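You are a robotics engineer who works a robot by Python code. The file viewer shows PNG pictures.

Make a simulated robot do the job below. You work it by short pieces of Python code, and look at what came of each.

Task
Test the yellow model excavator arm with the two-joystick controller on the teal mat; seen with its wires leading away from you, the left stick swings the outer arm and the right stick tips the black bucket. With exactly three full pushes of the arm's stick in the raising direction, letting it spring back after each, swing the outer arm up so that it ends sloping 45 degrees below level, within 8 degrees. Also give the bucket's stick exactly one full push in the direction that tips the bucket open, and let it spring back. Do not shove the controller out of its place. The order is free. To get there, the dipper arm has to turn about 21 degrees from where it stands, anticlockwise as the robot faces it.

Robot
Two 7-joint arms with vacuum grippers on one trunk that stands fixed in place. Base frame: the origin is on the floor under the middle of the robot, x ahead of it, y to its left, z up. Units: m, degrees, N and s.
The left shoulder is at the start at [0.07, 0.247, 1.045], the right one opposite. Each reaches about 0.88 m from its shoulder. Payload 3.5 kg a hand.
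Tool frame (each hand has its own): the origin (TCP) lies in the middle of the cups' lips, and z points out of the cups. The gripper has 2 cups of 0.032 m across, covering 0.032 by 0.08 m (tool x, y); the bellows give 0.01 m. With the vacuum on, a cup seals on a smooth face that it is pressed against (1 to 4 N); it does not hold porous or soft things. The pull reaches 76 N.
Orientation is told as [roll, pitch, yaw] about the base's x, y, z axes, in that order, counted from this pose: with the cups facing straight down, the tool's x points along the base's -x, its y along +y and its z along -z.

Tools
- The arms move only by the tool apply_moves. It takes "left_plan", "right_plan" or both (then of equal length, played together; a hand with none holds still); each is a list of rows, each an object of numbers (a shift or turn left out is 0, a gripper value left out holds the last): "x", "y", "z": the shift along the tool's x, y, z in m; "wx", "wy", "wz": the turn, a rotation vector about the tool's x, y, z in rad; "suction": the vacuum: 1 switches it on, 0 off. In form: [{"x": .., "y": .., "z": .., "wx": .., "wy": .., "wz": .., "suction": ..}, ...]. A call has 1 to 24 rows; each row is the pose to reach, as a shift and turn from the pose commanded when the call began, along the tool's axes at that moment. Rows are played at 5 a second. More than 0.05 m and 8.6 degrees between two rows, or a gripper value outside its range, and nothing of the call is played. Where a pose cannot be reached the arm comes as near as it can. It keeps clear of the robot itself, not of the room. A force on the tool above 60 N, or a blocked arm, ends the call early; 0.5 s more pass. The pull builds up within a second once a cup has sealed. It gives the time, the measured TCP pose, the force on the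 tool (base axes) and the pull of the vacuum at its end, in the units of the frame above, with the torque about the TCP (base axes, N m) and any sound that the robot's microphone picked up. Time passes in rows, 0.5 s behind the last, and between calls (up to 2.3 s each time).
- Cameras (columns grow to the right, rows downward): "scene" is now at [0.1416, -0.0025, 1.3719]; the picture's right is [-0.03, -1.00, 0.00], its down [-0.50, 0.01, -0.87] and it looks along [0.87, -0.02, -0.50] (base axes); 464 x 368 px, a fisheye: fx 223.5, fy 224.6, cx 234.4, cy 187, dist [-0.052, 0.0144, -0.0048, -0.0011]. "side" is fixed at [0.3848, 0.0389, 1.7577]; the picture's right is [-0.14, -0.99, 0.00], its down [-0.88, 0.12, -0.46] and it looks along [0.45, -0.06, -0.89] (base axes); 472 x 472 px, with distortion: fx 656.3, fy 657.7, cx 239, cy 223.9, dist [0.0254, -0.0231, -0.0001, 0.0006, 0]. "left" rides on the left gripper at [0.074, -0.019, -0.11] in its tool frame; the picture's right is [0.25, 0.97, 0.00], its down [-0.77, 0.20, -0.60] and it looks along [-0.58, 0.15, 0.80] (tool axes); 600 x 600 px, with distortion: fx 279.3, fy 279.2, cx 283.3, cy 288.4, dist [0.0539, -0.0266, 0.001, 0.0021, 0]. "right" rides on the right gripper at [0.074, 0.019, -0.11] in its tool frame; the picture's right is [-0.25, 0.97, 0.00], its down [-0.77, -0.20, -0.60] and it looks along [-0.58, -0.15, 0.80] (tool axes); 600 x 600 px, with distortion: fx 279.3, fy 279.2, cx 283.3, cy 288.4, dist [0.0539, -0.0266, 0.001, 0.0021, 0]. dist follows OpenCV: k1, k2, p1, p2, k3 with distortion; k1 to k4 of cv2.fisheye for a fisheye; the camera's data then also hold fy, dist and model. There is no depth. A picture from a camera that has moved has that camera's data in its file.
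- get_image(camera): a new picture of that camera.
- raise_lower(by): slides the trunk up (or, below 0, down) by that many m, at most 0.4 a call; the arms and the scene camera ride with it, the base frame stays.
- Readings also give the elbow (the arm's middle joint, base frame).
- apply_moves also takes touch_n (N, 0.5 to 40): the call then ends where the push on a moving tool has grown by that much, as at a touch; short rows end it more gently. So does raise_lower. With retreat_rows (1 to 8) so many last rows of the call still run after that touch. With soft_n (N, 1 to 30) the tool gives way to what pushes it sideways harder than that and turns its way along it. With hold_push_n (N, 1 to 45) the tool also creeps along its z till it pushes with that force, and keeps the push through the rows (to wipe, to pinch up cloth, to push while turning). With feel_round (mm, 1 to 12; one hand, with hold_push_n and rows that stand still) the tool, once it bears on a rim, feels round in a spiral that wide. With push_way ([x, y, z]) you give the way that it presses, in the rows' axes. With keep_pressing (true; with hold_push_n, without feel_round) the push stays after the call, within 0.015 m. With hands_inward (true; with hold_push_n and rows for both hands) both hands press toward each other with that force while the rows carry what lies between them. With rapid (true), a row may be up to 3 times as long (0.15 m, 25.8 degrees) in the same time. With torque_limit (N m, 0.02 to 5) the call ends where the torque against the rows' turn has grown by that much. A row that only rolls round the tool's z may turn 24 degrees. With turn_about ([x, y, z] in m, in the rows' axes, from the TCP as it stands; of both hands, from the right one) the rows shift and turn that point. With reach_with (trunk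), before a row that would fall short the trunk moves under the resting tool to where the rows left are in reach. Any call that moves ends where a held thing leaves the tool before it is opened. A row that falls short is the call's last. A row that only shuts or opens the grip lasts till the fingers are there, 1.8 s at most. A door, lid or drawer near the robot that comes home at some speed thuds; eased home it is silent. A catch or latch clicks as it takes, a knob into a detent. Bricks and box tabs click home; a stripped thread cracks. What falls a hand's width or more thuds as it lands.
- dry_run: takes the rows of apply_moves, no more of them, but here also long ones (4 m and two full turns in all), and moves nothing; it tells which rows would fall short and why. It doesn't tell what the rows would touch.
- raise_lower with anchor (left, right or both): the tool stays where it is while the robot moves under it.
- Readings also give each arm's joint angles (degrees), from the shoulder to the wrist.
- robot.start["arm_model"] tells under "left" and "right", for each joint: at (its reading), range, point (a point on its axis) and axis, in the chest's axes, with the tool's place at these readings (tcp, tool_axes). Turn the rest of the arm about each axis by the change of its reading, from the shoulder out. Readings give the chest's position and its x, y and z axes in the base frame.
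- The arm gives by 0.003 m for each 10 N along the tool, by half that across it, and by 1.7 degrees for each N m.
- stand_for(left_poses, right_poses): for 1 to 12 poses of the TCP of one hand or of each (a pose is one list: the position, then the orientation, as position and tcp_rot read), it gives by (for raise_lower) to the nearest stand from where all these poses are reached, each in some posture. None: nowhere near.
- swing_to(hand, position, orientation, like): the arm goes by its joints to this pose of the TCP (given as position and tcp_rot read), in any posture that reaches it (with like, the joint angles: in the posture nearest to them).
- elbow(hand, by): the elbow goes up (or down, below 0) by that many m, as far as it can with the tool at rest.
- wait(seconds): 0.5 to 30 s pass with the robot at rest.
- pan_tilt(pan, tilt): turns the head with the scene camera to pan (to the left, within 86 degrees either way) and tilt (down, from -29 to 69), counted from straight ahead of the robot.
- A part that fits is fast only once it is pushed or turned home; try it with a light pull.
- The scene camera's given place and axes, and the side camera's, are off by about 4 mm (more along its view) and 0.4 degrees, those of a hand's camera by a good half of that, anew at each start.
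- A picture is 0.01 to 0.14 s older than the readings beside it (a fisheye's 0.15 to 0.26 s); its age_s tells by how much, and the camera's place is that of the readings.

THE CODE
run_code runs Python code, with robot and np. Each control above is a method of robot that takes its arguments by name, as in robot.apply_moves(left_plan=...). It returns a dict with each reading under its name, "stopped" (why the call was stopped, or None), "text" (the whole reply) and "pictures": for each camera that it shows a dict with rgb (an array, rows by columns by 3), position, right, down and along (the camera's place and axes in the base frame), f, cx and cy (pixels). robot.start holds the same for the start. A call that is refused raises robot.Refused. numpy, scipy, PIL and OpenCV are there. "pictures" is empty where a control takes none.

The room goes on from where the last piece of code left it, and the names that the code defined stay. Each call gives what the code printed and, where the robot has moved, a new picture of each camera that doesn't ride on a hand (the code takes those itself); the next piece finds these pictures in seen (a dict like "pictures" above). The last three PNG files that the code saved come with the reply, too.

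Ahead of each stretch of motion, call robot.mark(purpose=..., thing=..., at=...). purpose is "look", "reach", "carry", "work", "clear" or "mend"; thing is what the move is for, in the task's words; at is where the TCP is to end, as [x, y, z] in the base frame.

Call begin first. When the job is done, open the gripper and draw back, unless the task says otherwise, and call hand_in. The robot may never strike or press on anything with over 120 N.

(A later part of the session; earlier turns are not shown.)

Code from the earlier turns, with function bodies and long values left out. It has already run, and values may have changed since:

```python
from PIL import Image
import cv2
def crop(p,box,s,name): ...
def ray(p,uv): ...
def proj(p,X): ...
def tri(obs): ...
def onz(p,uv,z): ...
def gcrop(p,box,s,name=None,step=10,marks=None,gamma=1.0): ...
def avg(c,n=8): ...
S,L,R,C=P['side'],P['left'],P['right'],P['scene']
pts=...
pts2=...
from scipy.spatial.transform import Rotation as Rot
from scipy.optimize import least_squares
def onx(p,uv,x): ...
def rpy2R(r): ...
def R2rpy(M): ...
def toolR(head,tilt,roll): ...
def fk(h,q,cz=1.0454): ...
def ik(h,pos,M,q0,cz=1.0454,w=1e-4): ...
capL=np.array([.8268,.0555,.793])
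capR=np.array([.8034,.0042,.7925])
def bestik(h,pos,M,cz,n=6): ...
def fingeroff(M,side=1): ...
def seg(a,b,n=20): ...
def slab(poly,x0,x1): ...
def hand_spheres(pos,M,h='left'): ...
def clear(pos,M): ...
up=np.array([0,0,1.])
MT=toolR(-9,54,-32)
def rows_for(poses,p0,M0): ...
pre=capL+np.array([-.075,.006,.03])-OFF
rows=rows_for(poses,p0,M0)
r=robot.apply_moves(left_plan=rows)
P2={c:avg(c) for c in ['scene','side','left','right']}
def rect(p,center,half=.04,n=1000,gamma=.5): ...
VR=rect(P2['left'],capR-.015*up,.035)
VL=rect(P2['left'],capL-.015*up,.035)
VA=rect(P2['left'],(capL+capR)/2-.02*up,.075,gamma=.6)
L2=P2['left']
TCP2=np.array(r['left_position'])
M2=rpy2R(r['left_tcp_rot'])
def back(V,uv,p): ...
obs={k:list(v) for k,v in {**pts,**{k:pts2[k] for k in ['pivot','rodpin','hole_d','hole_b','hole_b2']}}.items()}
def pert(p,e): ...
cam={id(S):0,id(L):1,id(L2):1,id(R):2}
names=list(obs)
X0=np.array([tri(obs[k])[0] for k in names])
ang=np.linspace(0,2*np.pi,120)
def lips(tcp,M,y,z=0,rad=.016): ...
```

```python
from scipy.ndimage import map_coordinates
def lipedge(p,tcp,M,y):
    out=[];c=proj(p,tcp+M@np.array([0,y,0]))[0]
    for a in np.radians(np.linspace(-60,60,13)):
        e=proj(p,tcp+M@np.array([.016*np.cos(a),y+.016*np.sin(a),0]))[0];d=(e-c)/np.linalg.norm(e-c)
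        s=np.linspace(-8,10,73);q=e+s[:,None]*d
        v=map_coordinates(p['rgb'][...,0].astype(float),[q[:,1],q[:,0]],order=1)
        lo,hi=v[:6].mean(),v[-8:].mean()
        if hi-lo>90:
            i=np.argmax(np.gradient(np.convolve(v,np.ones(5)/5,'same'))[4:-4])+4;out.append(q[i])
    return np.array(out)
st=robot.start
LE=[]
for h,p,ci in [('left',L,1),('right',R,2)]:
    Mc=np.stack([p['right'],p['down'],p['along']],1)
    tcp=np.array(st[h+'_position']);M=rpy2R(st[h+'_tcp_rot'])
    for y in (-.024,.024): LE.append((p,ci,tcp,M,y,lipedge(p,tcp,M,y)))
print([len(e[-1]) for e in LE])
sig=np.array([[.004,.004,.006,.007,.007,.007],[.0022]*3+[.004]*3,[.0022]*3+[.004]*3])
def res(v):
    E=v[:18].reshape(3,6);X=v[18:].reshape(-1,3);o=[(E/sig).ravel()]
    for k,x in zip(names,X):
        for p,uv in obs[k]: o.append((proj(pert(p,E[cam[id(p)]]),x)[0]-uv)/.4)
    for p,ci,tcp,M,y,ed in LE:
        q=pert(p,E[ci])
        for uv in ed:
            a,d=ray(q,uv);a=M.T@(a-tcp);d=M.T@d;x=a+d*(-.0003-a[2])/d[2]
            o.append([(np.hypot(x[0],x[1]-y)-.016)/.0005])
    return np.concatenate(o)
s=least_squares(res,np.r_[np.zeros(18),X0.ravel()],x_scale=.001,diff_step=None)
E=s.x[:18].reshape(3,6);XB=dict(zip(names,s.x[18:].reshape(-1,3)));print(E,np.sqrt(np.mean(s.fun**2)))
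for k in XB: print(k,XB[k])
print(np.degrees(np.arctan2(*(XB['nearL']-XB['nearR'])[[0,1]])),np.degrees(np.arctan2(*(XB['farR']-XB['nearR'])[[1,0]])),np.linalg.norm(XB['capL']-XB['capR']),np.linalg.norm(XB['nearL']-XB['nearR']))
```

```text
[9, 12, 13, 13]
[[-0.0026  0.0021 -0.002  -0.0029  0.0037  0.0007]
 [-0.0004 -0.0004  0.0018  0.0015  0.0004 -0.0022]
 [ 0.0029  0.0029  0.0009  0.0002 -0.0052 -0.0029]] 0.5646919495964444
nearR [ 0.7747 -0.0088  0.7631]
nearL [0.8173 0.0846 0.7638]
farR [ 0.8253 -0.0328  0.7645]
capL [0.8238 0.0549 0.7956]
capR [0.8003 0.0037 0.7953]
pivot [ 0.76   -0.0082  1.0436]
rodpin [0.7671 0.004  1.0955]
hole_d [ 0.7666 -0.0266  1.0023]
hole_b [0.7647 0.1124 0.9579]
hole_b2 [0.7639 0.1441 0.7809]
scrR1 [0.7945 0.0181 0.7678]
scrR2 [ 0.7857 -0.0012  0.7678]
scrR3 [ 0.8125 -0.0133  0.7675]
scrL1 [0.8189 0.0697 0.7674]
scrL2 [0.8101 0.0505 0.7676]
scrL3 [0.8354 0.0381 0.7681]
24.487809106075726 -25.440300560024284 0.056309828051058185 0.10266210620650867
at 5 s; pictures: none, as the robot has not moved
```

```python
capL=XB['capL'].copy();capR=XB['capR'].copy()
fw=np.array([np.cos(np.radians(-24.7)),np.sin(np.radians(-24.7)),0]);lf=np.array([-fw[1],fw[0],0])
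def lowdir(M):
    dn=-up;e=dn-M[:,2]*(dn@M[:,2]);return e/np.linalg.norm(e)
KOFF=MT[:,1]*.024+lowdir(MT)*.012
hd=MT[:,2]*[1,1,0];hd/=np.linalg.norm(hd)
touchL=capL-.010*hd-KOFF
startL=touchL-.005*fw
print(startL,clear(startL,MT),clear(touchL+.012*fw,MT),r['pictures'].keys())
CMD=np.array(r['left_position'])
def go(ps,**kw):
    global CMD,r
    rows=rows_for([(np.array(p),MT) for p in ps],CMD,MT)
    r=robot.apply_moves(left_plan=rows,**kw)
    CMD=np.array(ps[-1]) if not r['stopped'] else np.array(r['left_position'])
    return r
def show(r): print('t',r['clock'],'pos',r['left_position'],'err mm',(1000*(np.array(r['left_position'])-CMD)).round(1),r['left_tcp_rot'],'F',r['left_force'],r['left_torque'],'stop',r['stopped'],[l for l in r['text'].split('\n') if 'sound' in l or 'hear' in l])
def bez(a,c,b,n):
    o=[]
    for i in range(1,n+1):
        t=i/n;s=t*t*(3-2*t);o.append((1-s)**2*a+2*s*(1-s)*c+s*s*b)
    return o
ps=bez(CMD,startL-.025*hd,startL,7)
print(robot.dry_run(left_plan=rows_for([(p,MT) for p in ps+[touchL+.012*fw]],CMD,MT))['text'])
robot.mark(purpose='reach',thing="the arm's stick (left stick) of the controller",at=[float(v) for v in startL])
show(go(ps));print(r['text'])
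P3={c:avg(c) for c in ['scene','side','left','right']}
L3=pert(P3['left'],E[1])
V=rect(L3,capL-.01*up,.04)
def ring(c,rad): return c+rad*np.stack([np.cos(ang),np.sin(ang),0*ang],1)[::6]
gcrop(V,(0,0,1000,1000),1,'a.png',step=100,marks=np.vstack([proj(V,ring(capL,.01)),proj(V,lips(np.array(r['left_position']),rpy2R(r['left_tcp_rot']),.024)[::5]),proj(V,[XB[k] for k in ['scrL1','scrL2','scrL3','nearL']])]))
gcrop(P3['right'],(300,180,600,500),3,'right.png',gamma=.7,step=50)
```

```text
[0.8206 0.0362 0.8156] {'boom': 0.023, 'boomface': 0.061, 'dipper': 0.072, 'bucket': 0.05, 'vice': 0.048, 'table': 0.028} {'boom': 0.03, 'boomface': 0.053, 'dipper': 0.062, 'bucket': 0.035, 'vice': 0.043, 'table': 0.028} dict_keys([])
every row is in reach
t 7.1 pos [0.8197, 0.0376, 0.8163] err mm [-0.9  1.4  0.7] [-35.9, -43.3, 37.6] F [-0.4, 0.6, 1.1] [-0.03, 0.01, 0.02] stop None []
clock: 7.1
left_position: [0.8197, 0.0376, 0.8163]
left_tcp_rot: [-35.9, -43.3, 37.6]
left_force: [-0.4, 0.6, 1.1]
left_torque: [-0.03, 0.01, 0.02]
left_pull: 0.0
left_joint angles: [113.8, -4.1, 36.3, 59.0, 25.9, 2.4, 12.0]
left_elbow: [0.4057, 0.2037, 1.0649]
right_position: [0.497, -0.1634, 1.1084]
right_tcp_rot: [0.0, 0.0, 0.0]
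right_force: [-0.9, -1.1, 0.7]
right_torque: [0.0, 0.0, 0.0]
right_pull: 0.1
right_joint angles: [166.4, -2.2, 20.2, 79.4, 41.7, -86.1, -21.5]
right_elbow: [0.1833, -0.2252, 1.285]
left joints allow a turn about the tool's z of: [110.0, -260.0]
trunk travel left (down, up): [-0.441, 0.399]
chest position: [0.0006, -0.0003, 0.9456]
chest axes: [[1.0, 0.0, -0.0002], [0.0, 1.0, 0.0001], [0.0002, -0.0001, 1.0]]
head pan, tilt: [-1.6, 30.0]
at 7 s; pictures: scene, side, a.png, right.png
```

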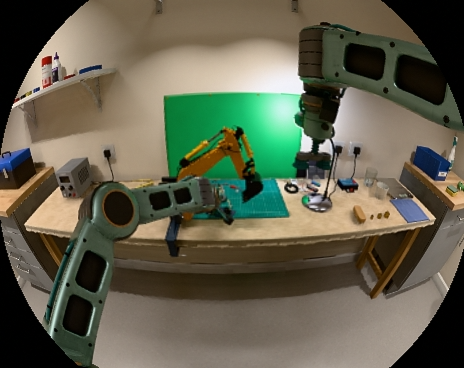

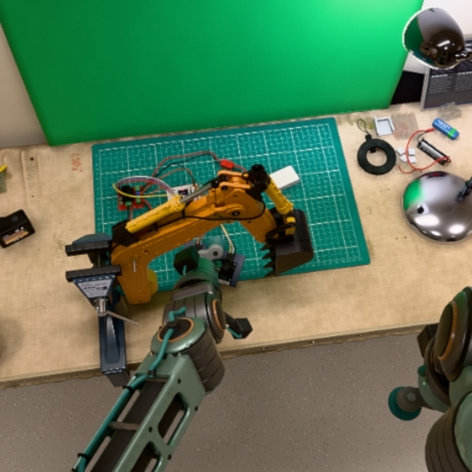

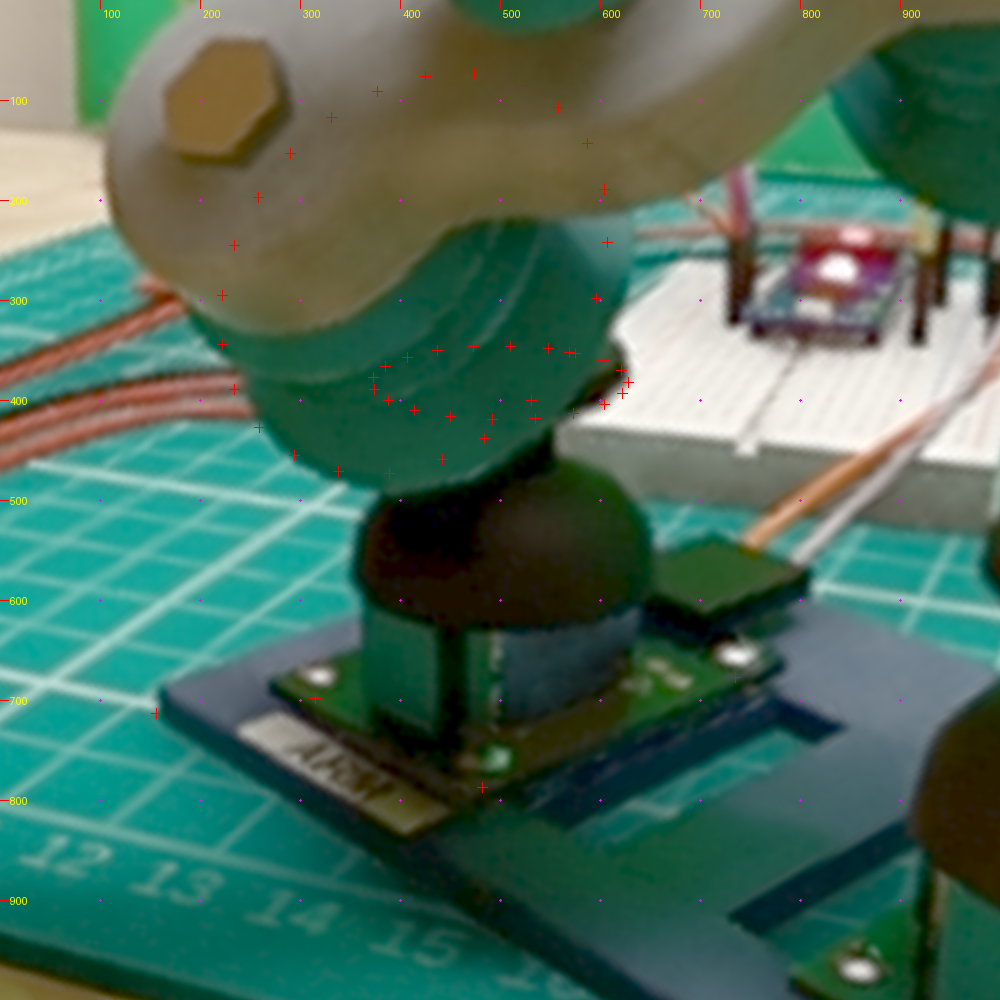

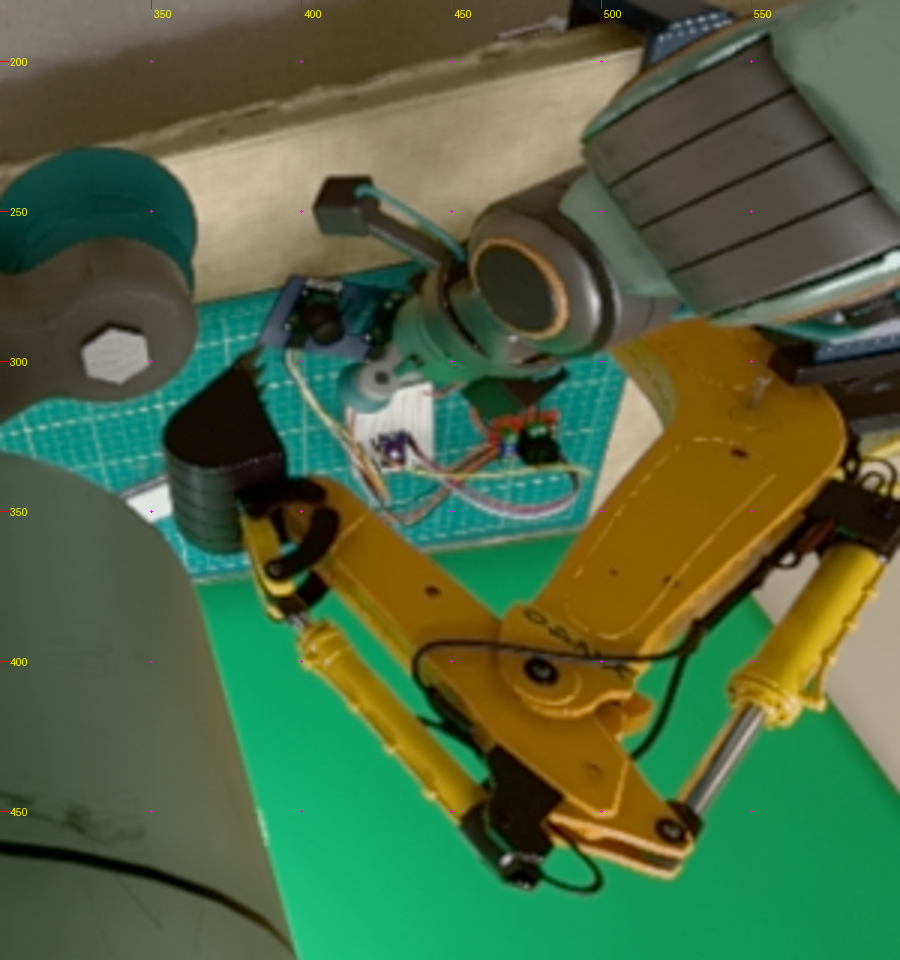

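```python
VA=rect(L3,(capL+capR)/2-.018*up,.07,n=1200,gamma=.5)
gcrop(VA,(0,200,1200,1100),1,'a.png',step=100,marks=np.vstack([proj(VA,ring(capR,.01)),proj(VA,[XB[k] for k in XB if k[:3] in('scr','nea','far')])]))
piv=XB['pivot'].copy()
def planeview(p,x=.7666,ext=(.10,-.22,1.13,.82),res=.0004,gamma=.6):
    ys=np.arange(ext[0],ext[1],-res);zs=np.arange(ext[2],ext[3],-res)
    Y,Z=np.meshgrid(ys,zs);m=proj(p,np.stack([0*Y+x,Y,Z],-1).reshape(-1,3)).reshape(*Y.shape,2).astype(np.float32)
    g=(255*(p['rgb']/255.)**gamma).astype(np.float32)
    return np.clip(cv2.remap(g,m[...,0],m[...,1],cv2.INTER_CUBIC),0,255).astype(np.uint8)
REF={'right':pert(P3['right'],E[2]),'side':pert(P3['side'],E[0])}
Image.fromarray(np.hstack([planeview(REF['right']),planeview(REF['side'])])).save('b.png')
```

```text
at 7 s; pictures: a.png, b.png
```

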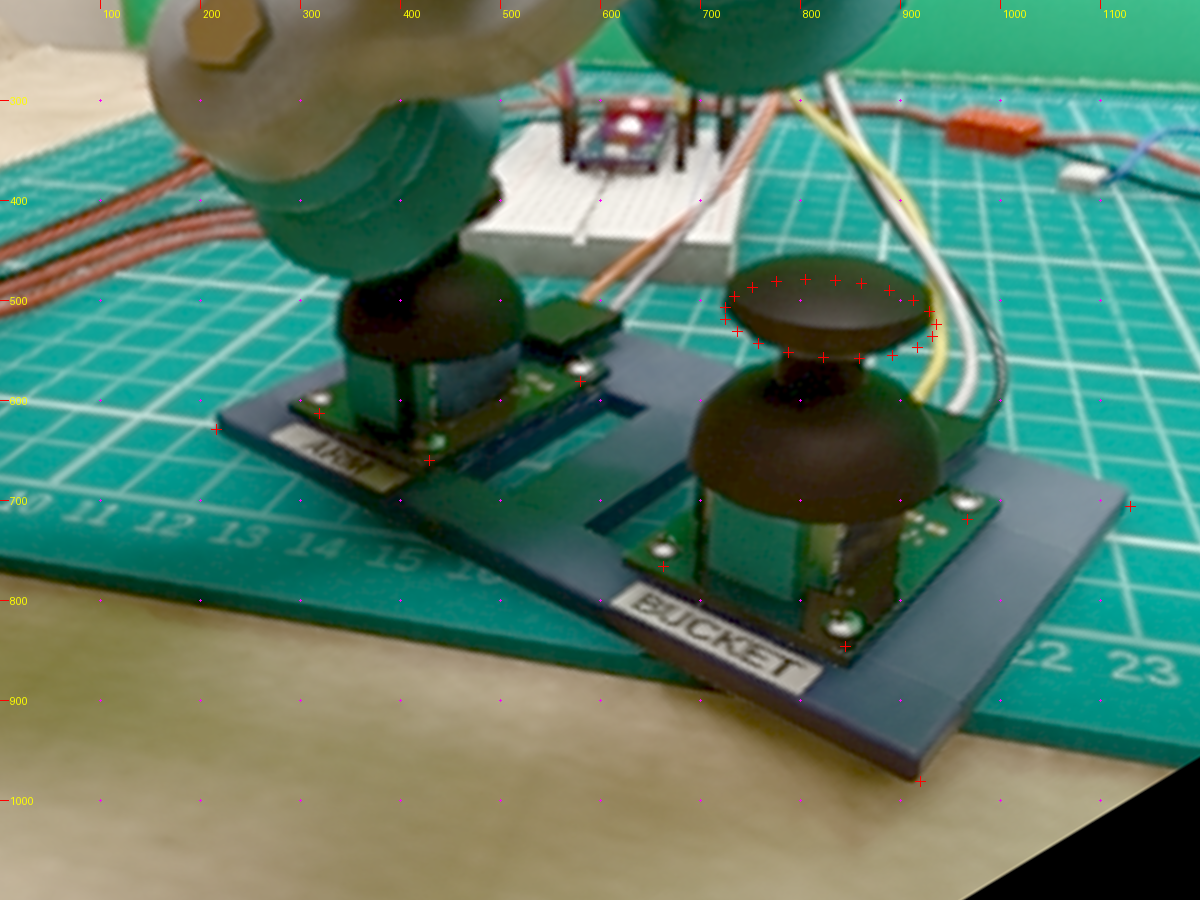

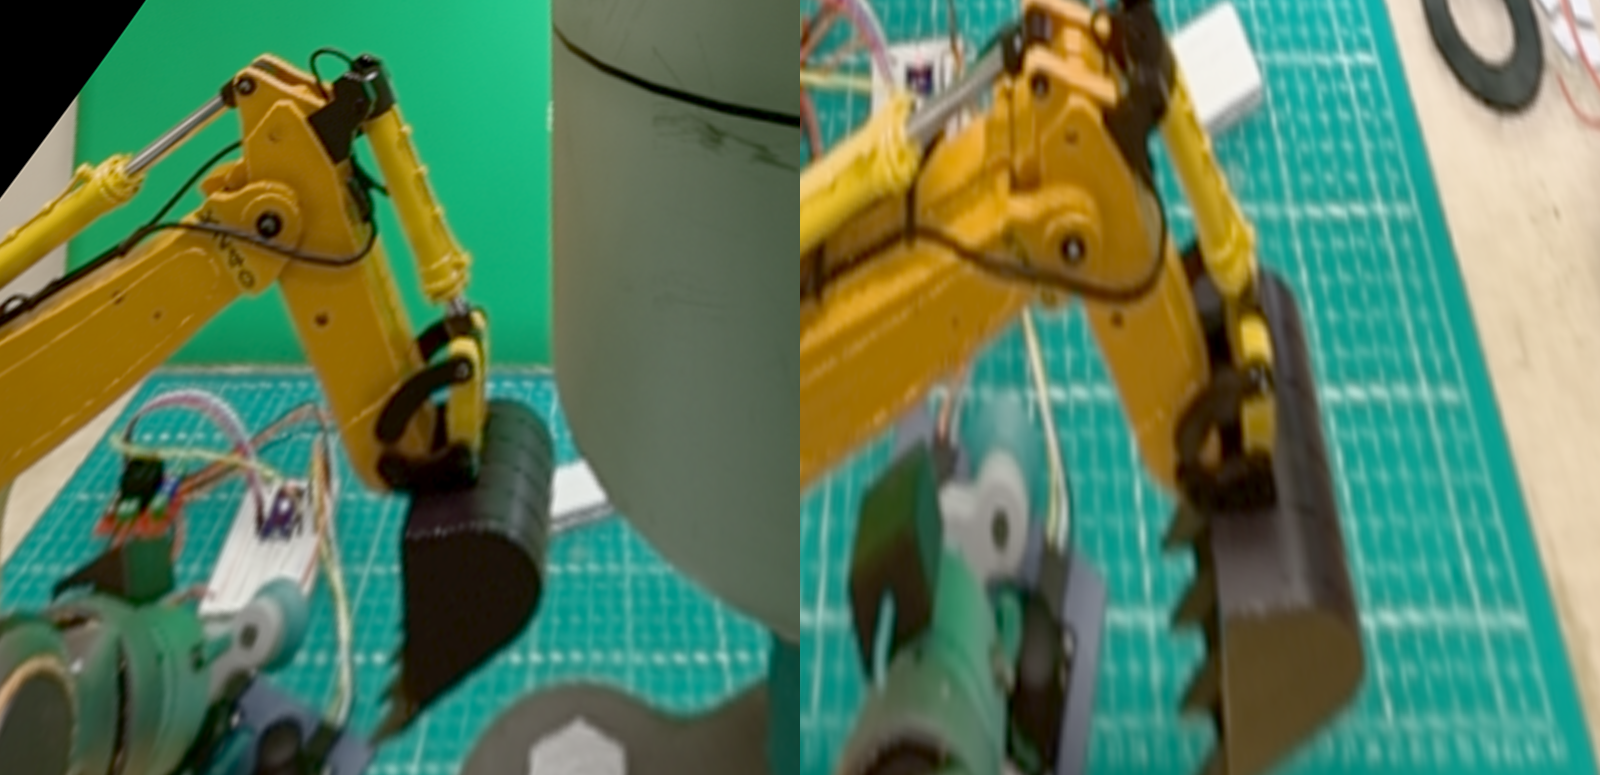

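```python
o3={'nearL':(217,414),'nearR':(916,759),'farR':(1128,487),'scrL1':(321,398),'scrL2':(436,441),'scrL3':(581,368),'scrR1':(664,549),'scrR2':(843,626),'scrR3':(966,501),'capR':(831,299)}
o3={k:np.array([v[0],v[1]+200.]) for k,v in o3.items()}
L3raw=P3['left'];TCP3=np.array(r['left_position']);M3=rpy2R(r['left_tcp_rot'])
for k,uv in o3.items(): obs[k]=[o for o in obs[k] if o[0] is not L3raw]+[(L3raw,back(VA,uv,L3))]
cam[id(L3raw)]=1
# lip outline by hand, from the enlarged picture
LEm={-.024:[(197.3,262),(199,251),(206,242.5),(216,236.8),(228,234.6),(241,236),(253,241.5),(262,250),(267.5,259),(269.3,268)],.024:[(303,276),(309,268),(318,262),(330,259.3),(341,259.5),(352,263.5),(361,271),(366,280),(366.5,289)]}
pz={id(L):0,id(L2):1,id(L3raw):2}
def res(v):
    E=v[:18].reshape(3,6);N=v[18:36].reshape(3,6);dr=v[36];X=v[37:].reshape(-1,3);o=[(E/sig).ravel(),(N/([.0008]*3+[.001]*3)).ravel(),[dr/.0007]]
    for k,x in zip(names,X):
        for p,uv in obs[k]:
            e=E[cam[id(p)]]+(N[pz[id(p)]] if id(p) in pz else 0)
            o.append((proj(pert(p,e),x)[0]-uv)/.4)
    q=pert(L2,E[1])
    for y,ed in LEm.items():
        for uv in ed:
            a,d=ray(q,uv);a=M2.T@(a-TCP2);d=M2.T@d;x=a+d*(-.0003-a[2])/d[2]
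            o.append([(np.hypot(x[0],x[1]-y)-.016-dr)/.0003])
    return np.concatenate(o)
s=least_squares(res,np.r_[E.ravel(),np.zeros(19),np.array([XB[k] for k in names]).ravel()],x_scale=.001)
E=s.x[:18].reshape(3,6);N=s.x[18:36].reshape(3,6);XB=dict(zip(names,s.x[37:].reshape(-1,3)));print(E,N,s.x[36],np.sqrt(np.mean(s.fun**2)),s.fun[-19:].round(1))
for k in XB: print(k,XB[k])
B=np.stack([L3raw['right'],L3raw['down'],L3raw['along']],1)
true3=TCP3+B@N[2,:3];print('tcp reading',TCP3,'fit',true3,'cmd',CMD)
capL=XB['capL'].copy();capR=XB['capR'].copy()
g=capL-.01*hd-(true3+KOFF);print('rim - K: fw,lf,up',g@fw,g@lf,g[2],'gap along fw',(g@MT[:,2])/(fw@MT[:,2]))
```

```text
[[-0.0006  0.0019 -0.0025 -0.0016  0.0016  0.0024]
 [-0.0016  0.0009  0.0016 -0.0004  0.0004 -0.    ]
 [ 0.0005  0.0019  0.0006 -0.0032 -0.0007  0.0007]] [[ 0.0001 -0.0001 -0.      0.0001  0.0001  0.0001]
 [-0.0005  0.0003  0.0007 -0.0004 -0.0004  0.0003]
 [ 0.0005 -0.0004 -0.0007  0.0004  0.0004 -0.0002]] 0.0004346615399249195 0.5274797436718074 [-0.5  0.5  0.1  0.1  0.1  0.4  0.2 -0.4 -0.   0.2 -1.6  0.3  1.4  0.5  0.1 -1.1 -1.4 -0.1  1.4]
nearR [ 0.7752 -0.0083  0.7657]
nearL [0.8176 0.0848 0.767 ]
farR [ 0.8257 -0.0323  0.7675]
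capL [0.8244 0.0551 0.7984]
capR [0.8011 0.0038 0.7978]
pivot [ 0.7607 -0.0087  1.0448]
rodpin [0.7678 0.0034 1.0967]
hole_d [ 0.7674 -0.027   1.0035]
hole_b [0.7653 0.1122 0.9601]
hole_b2 [0.7646 0.1442 0.7839]
scrR1 [0.7951 0.0183 0.7704]
scrR2 [ 0.7863 -0.0008  0.7705]
scrR3 [ 0.8131 -0.0129  0.7702]
scrL1 [0.8194 0.0699 0.7704]
scrL2 [0.8111 0.0505 0.7705]
scrL3 [0.836  0.0384 0.7709]
tcp reading [0.8197 0.0376 0.8163] fit [0.8189 0.0375 0.8157] cmd [0.8206 0.0362 0.8156]
rim - K: fw,lf,up 0.007510838324039167 -0.00010584824811391327 0.002692584174129875 gap along fw 0.005448995056707773
at 7 s; pictures: none, as the robot has not moved
```

```python
piv=XB['pivot'].copy()
def samp(p,YZ,x=.7674):
    m=proj(p,np.c_[np.full(len(YZ),x),YZ]);a=p['rgb'].astype(float)
    return map_coordinates(a[...,0]-a[...,2],[m[:,1],m[:,0]],order=1).clip(0,90)
ax=np.array([-np.cos(np.radians(66)),-np.sin(np.radians(66))]);nx=np.array([-ax[1],ax[0]])
aa,bb=np.meshgrid(np.arange(.038,.082,.0005),np.arange(-.005,.02,.0005));D1=aa.reshape(-1,1)*ax+bb.reshape(-1,1)*nx
aa,bb=np.meshgrid(np.arange(-.006,.006,.0004),np.arange(-.006,.006,.0004));k=np.hypot(aa,bb)<.006
D2=np.c_[aa[k],bb[k]]+XB['rodpin'][1:]-piv[1:];DD=np.vstack([D1,D2])
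def rot2(D,a):
    a=np.radians(-a);return D@np.array([[np.cos(a),np.sin(a)],[-np.sin(a),np.cos(a)]])
def dipper(Pn):
    out={}
    for c,i in (('right',2),('side',0)):
        ref=pert(P3[c],E[i]);cur=dict(ref);cur['rgb']=Pn[c]['rgb']
        t=samp(ref,DD+piv[1:]);A=np.arange(-20,45,.1)
        e=[np.mean((samp(cur,rot2(DD,a)+piv[1:])-t)**2) for a in A];out[c]=round(float(A[np.argmin(e)]),1)
    return out
print(rot2(ax[None],21),dipper(P2))
base=CMD.copy()
touchL=base+.0073*fw+.0025*up
restL=touchL-.003*fw
robot.mark(purpose='work',thing="the arm's stick: part push to find the raising direction",at=[float(v) for v in restL])
show(go([touchL-.003*fw,touchL+.002*fw,touchL+.004*fw+.001*up]))
g=robot.get_image(camera='left');H1=g['pictures']['left']
show(go([touchL,restL]))
print(g.get('clock'),g['text'],H1['age_s'])
P4={c:avg(c) for c in ['side','left','right']}
print(dipper(P4))
def stickview(p,c,half=.03,n=700): return rect(pert(p,E[1]),c-.012*up,half,n)
Image.fromarray(np.hstack([stickview(H1,capL)['rgb'],stickview(P4['left'],capL)['rgb']])).save('a.png')
Image.fromarray(np.hstack([planeview(pert(P3['right'],E[2])),planeview(pert(P4['right'],E[2]))])).save('b.png')
```

```text
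[[-0.7071 -0.7071]] {'right': 0.0, 'side': 0.0}
t 8.0 pos [0.8303, 0.0323, 0.8183] err mm [-0.5  0.8 -0.8] [-35.9, -43.2, 37.6] F [0.9, 0.3, 0.3] [-0.03, 0.02, 0.01] stop None []
t 8.9 pos [0.8244, 0.0345, 0.8188] err mm [-0.1  0.1  0.7] [-35.9, -43.3, 37.6] F [-0.2, 0.4, 0.2] [0.04, -0.02, -0.03] stop None []
None taken 0.117
{'right': 0.1, 'side': 0.1}
at 9 s; pictures: scene, side, a.png, b.png
```

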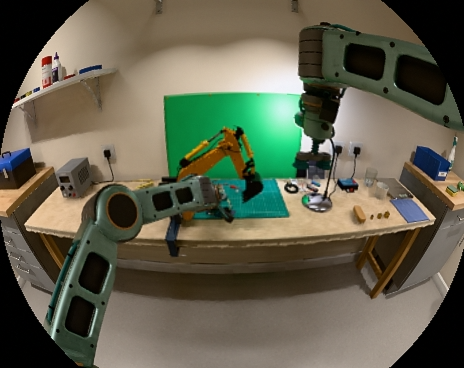

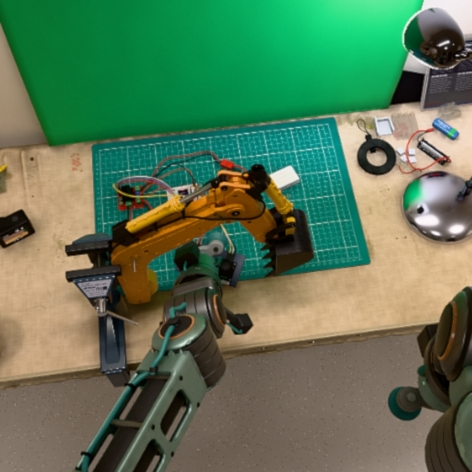

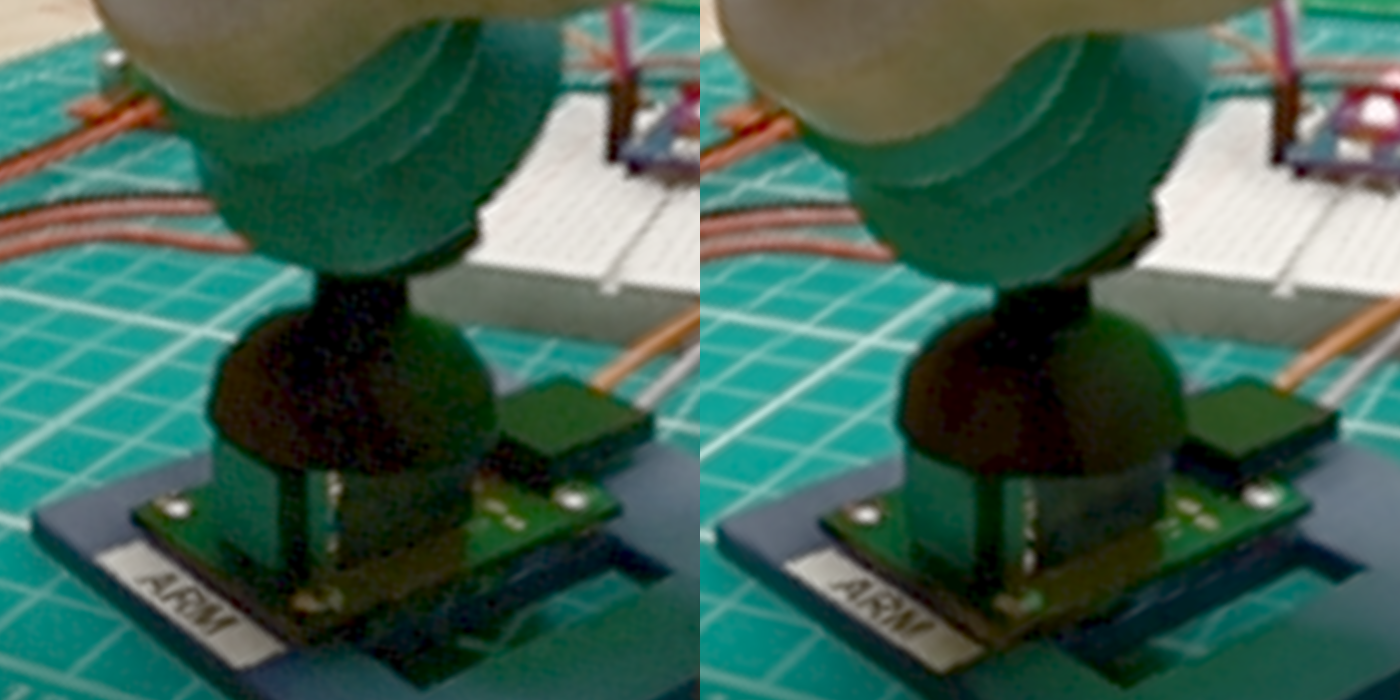

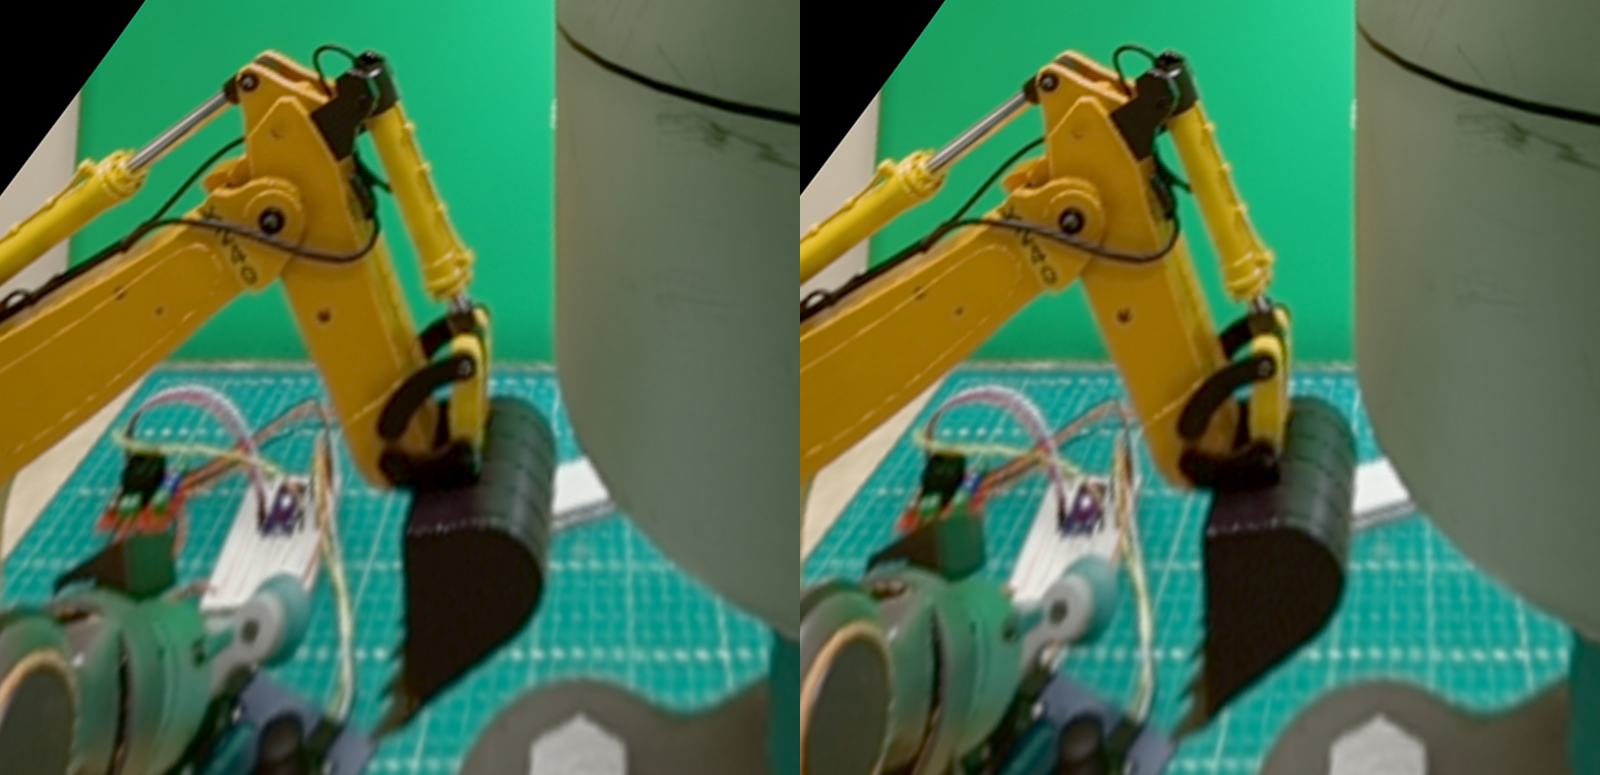

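```python
def shift(a,b,box):
    A=cv2.cvtColor(a['rgb'],cv2.COLOR_RGB2GRAY).astype(np.float32)[box[1]:box[3],box[0]:box[2]];Bm=cv2.cvtColor(b['rgb'],cv2.COLOR_RGB2GRAY).astype(np.float32)[box[1]:box[3],box[0]:box[2]]
    W=np.eye(2,3,dtype=np.float32);_,W=cv2.findTransformECC(A,Bm,W,cv2.MOTION_TRANSLATION,(3,100,1e-6),None,1);return W[:,2]
print('bucket side',shift(P2['side'],P3['side'],(262,225,320,280)),shift(P3['side'],P4['side'],(262,225,320,280)),'static',shift(P3['side'],P4['side'],(60,230,120,290)))
print('bucket right',shift(P3['right'],P4['right'],(352,312,398,345)))
FE=['nearL','nearR','farR','scrL1','scrL2','scrL3','scrR1','scrR2','scrR3']
L3c=pert(L3raw,E[1]+N[2])
def topview(p,z=.7695,res=.0002,c=None):
    c=(capL+capR)/2 if c is None else c
    a,b=np.meshgrid(np.arange(.075,-.075,-res),np.arange(.055,-.05,-res))
    X=c*[1,1,0]+a[...,None]*lf+b[...,None]*fw+z*up
    m=proj(p,X.reshape(-1,3)).reshape(*a.shape,2).astype(np.float32)
    return cv2.remap((255*(p['rgb']/255.)**.6).astype(np.uint8),m[...,0],m[...,1],cv2.INTER_CUBIC)
from scipy.ndimage import gaussian_filter
def patchpts(cs,h=.0022,st=.0004):
    a,b=np.meshgrid(np.arange(-h,h,st),np.arange(-h,h,st));d=np.c_[a.ravel(),b.ravel(),0*a.ravel()]
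    return [c+d for c in cs]
labR=(XB['scrR1']+XB['scrR2'])/2-.0065*fw;labR[2]=.7665
labL=(XB['scrL1']+XB['scrL2'])/2-.0065*fw;labL[2]=.7668
CP=patchpts([XB[k] for k in FE if k!='scrL2']+[labR,labL],.003)
def gs(p,sg): return gaussian_filter(np.sqrt(p['rgb'].astype(float)),(sg,sg,0))
def sm(G,m):
    v=np.stack([map_coordinates(G[...,i],[m[:,1],m[:,0]],order=1) for i in range(3)],1);v=v-v.mean(0);return (v/(v.std()+.2)).ravel()
def locate(p,PT=None):
    PT=CP if PT is None else PT
    q0=pert(p,E[1]);t=np.zeros(6)
    def mk(t):
        q=pert(q0,np.r_[0,0,0,t[3:]*1e-3]);q['position']=q0['position']+t[:3]*1e-3;return q
    for sg in (4,2,.8):
        G0=gs(L3c,sg);G=gs(p,sg);T=[sm(G0,proj(L3c,x)) for x in PT]
        def f(t):
            q=mk(t);return np.concatenate([sm(G,proj(q,x))-tt for x,tt in zip(PT,T)]+[t[3:]*2])
        s=least_squares(f,t,diff_step=None,loss='soft_l1',f_scale=.5,jac='3-point');t=s.x
    return mk(t),t
CAMOFF=L3c['position']-true3
H1c,t=locate(H1);print(t,(H1c['position']-CAMOFF-touchL)@np.stack([fw,lf,up],1))
L4c,t=locate(P4['left']);print(t,(L4c['position']-CAMOFF-touchL)@np.stack([fw,lf,up],1))
def stickmodel(c,a,b=0,h=.021):
    pv=c-h*up;Rm=Rot.from_rotvec(np.radians(a)*lf-np.radians(b)*fw).as_matrix()
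    X=np.vstack([ring(c,.01),ring(c-.0172*up,.0124),ring(c-.006*up,.004)[::2]])
    return (X-pv)@Rm.T+pv
def sv(p,c,a,b=0,n=600,half=.022):
    V=rect(p,c-.012*up,half,n,gamma=.42);return gcrop(V,(0,0,n,n),1,step=100,marks=proj(V,stickmodel(c,a,b)))
def cat(ims,name): Image.fromarray(np.hstack([np.array(i) for i in ims])).save(name)
cat([sv(L4c,capL,0),sv(H1c,capL,7),sv(L4c,capR,0)],'a.png')
```

```text
bucket side [-0.0188 -0.0086] [-0.0038 -0.0199] static [ 0.0056 -0.0011]
bucket right [-0.0619  0.109 ]
[ 1.1713  0.6364 -0.51    0.1827 -0.478   1.2029] [0.0037 0.0017 0.0005]
[ 2.0942  0.094  -0.6629 -0.6703  0.2275  0.1454] [-0.0036  0.0016  0.0007]
at 9 s; pictures: a.png
```

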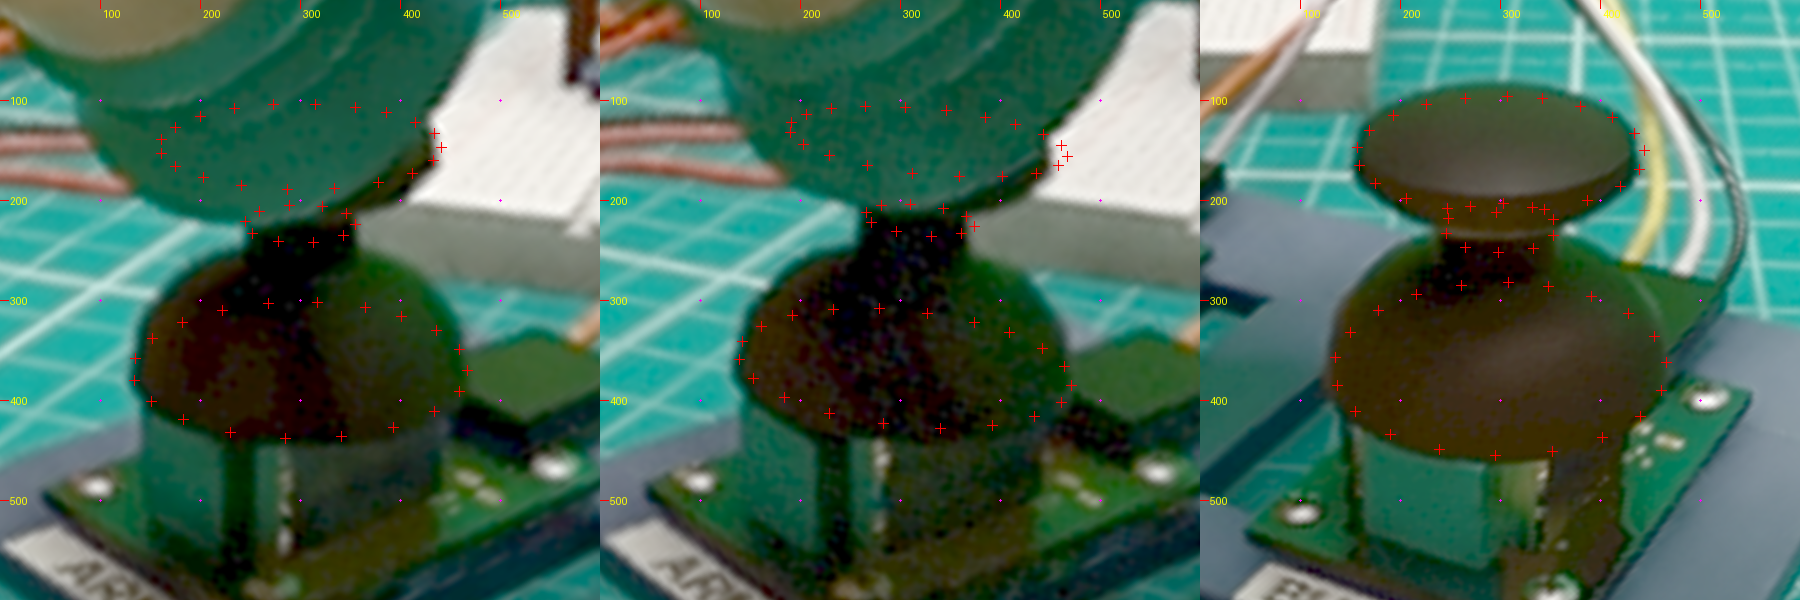

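```python
cat([gcrop(H1,(280,220,390,340),7,gamma=.5),gcrop(P4['left'],(280,220,390,340),7,gamma=.5)],'a.png')
print(shift(P4['left'],H1,(325,312,360,340)),shift(P4['left'],H1,(205,290,240,318)))
```

```text
[-1.0442  3.3433] [-1.0792 -2.4028]
at 9 s; pictures: a.png
```

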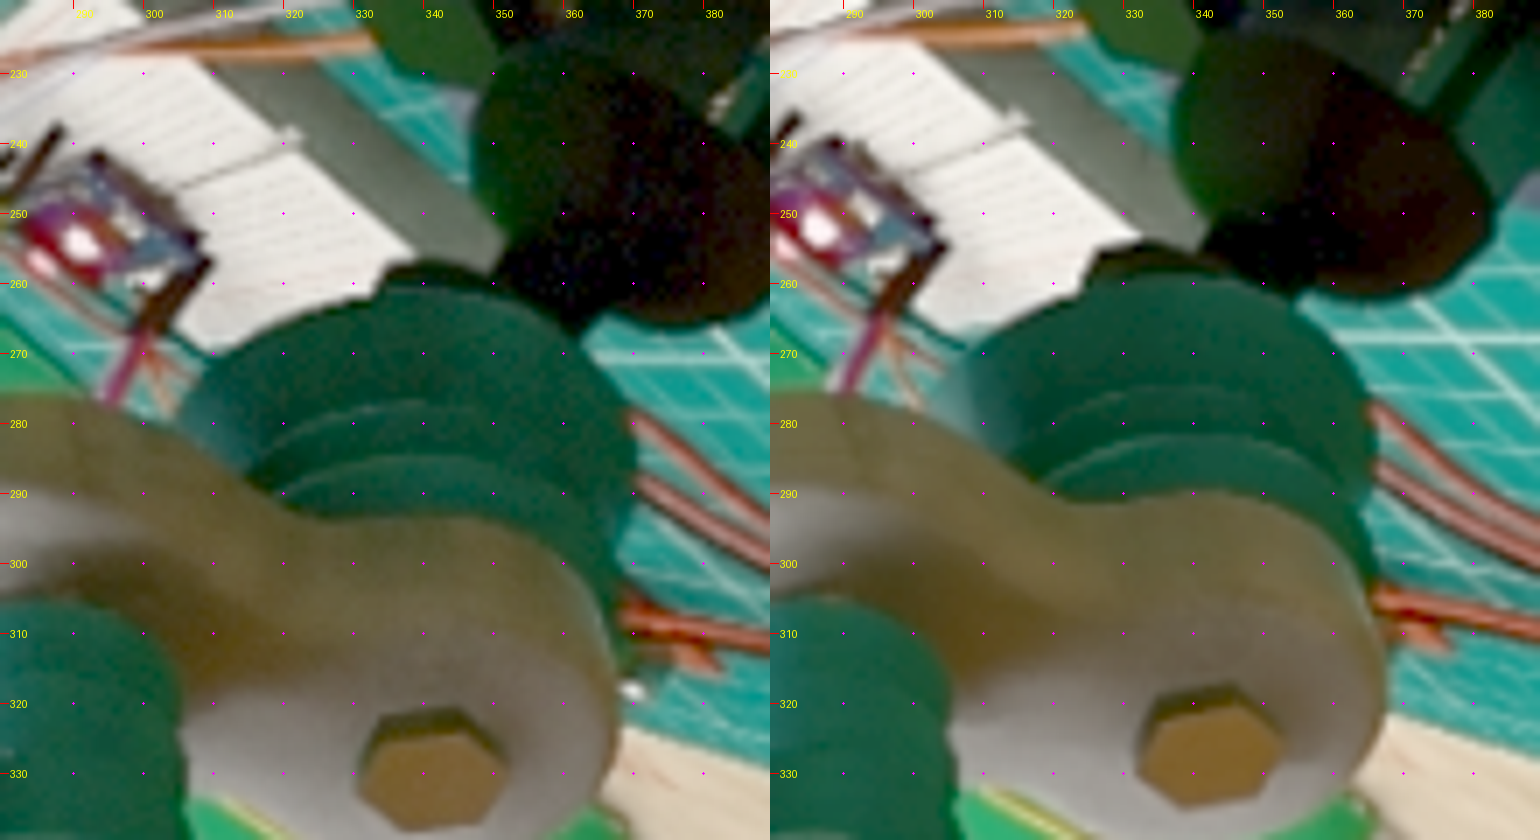

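```python
BF=np.stack([fw,lf,up],1)
def at(o,f,l=0,u=0): return o+BF@np.array([f,l,u])*1e-3
robot.mark(purpose='work',thing="the arm's stick: part push to find the raising direction",at=[float(v) for v in at(touchL,-3,-1.5,-1)])
show(go([at(touchL,3,-2,-.7),at(touchL,9,-3.2,-.7)]))
H2=robot.get_image(camera='left')['pictures']['left']
show(go([at(touchL,2,-2,-.7),at(touchL,-3,-1.5,-1)]))
P5={c:avg(c) for c in ['side','left','right']}
print(dipper(P5),shift(P3['side'],P5['side'],(262,225,320,280)))
H2c,t=locate(H2);print(t,(H2c['position']-CAMOFF-touchL)@BF)
L5c,t=locate(P5['left']);print(t,(L5c['position']-CAMOFF-touchL)@BF)
cat([sv(L5c,capL,0),sv(H2c,capL,12)],'a.png')
cat([gcrop(H2,(190,210,410,350),4,gamma=.5,step=20),gcrop(P5['left'],(190,210,410,350),4,gamma=.5,step=20)],'c.png')
cat([planeview(pert(P3['right'],E[2])),planeview(pert(P5['right'],E[2]))],'b.png')
```

```text
t 9.8 pos [0.8335, 0.0273, 0.819] err mm [-0.5  0.8  1.6] [-36.0, -43.1, 37.6] F [0.0, 0.6, 0.3] [0.03, 0.0, 0.03] stop None []
t 10.8 pos [0.8234, 0.0335, 0.8181] err mm [-0.4  0.5  1. ] [-36.1, -43.3, 37.7] F [0.3, -0.4, -0.6] [-0.02, 0.02, 0.02] stop None []
{'right': 1.3, 'side': 1.2} [ 1.407  -0.3444]
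[ 1.5203 -1.1881 -0.3585 -2.2521  3.0711  1.1037] [ 0.0082 -0.0025 -0.0002]
[ 0.5655 -0.802  -1.9282 -2.5859  2.3545 -0.1134] [-0.0048 -0.0006 -0.001 ]
at 11 s; pictures: scene, side, a.png, c.png, b.png
```

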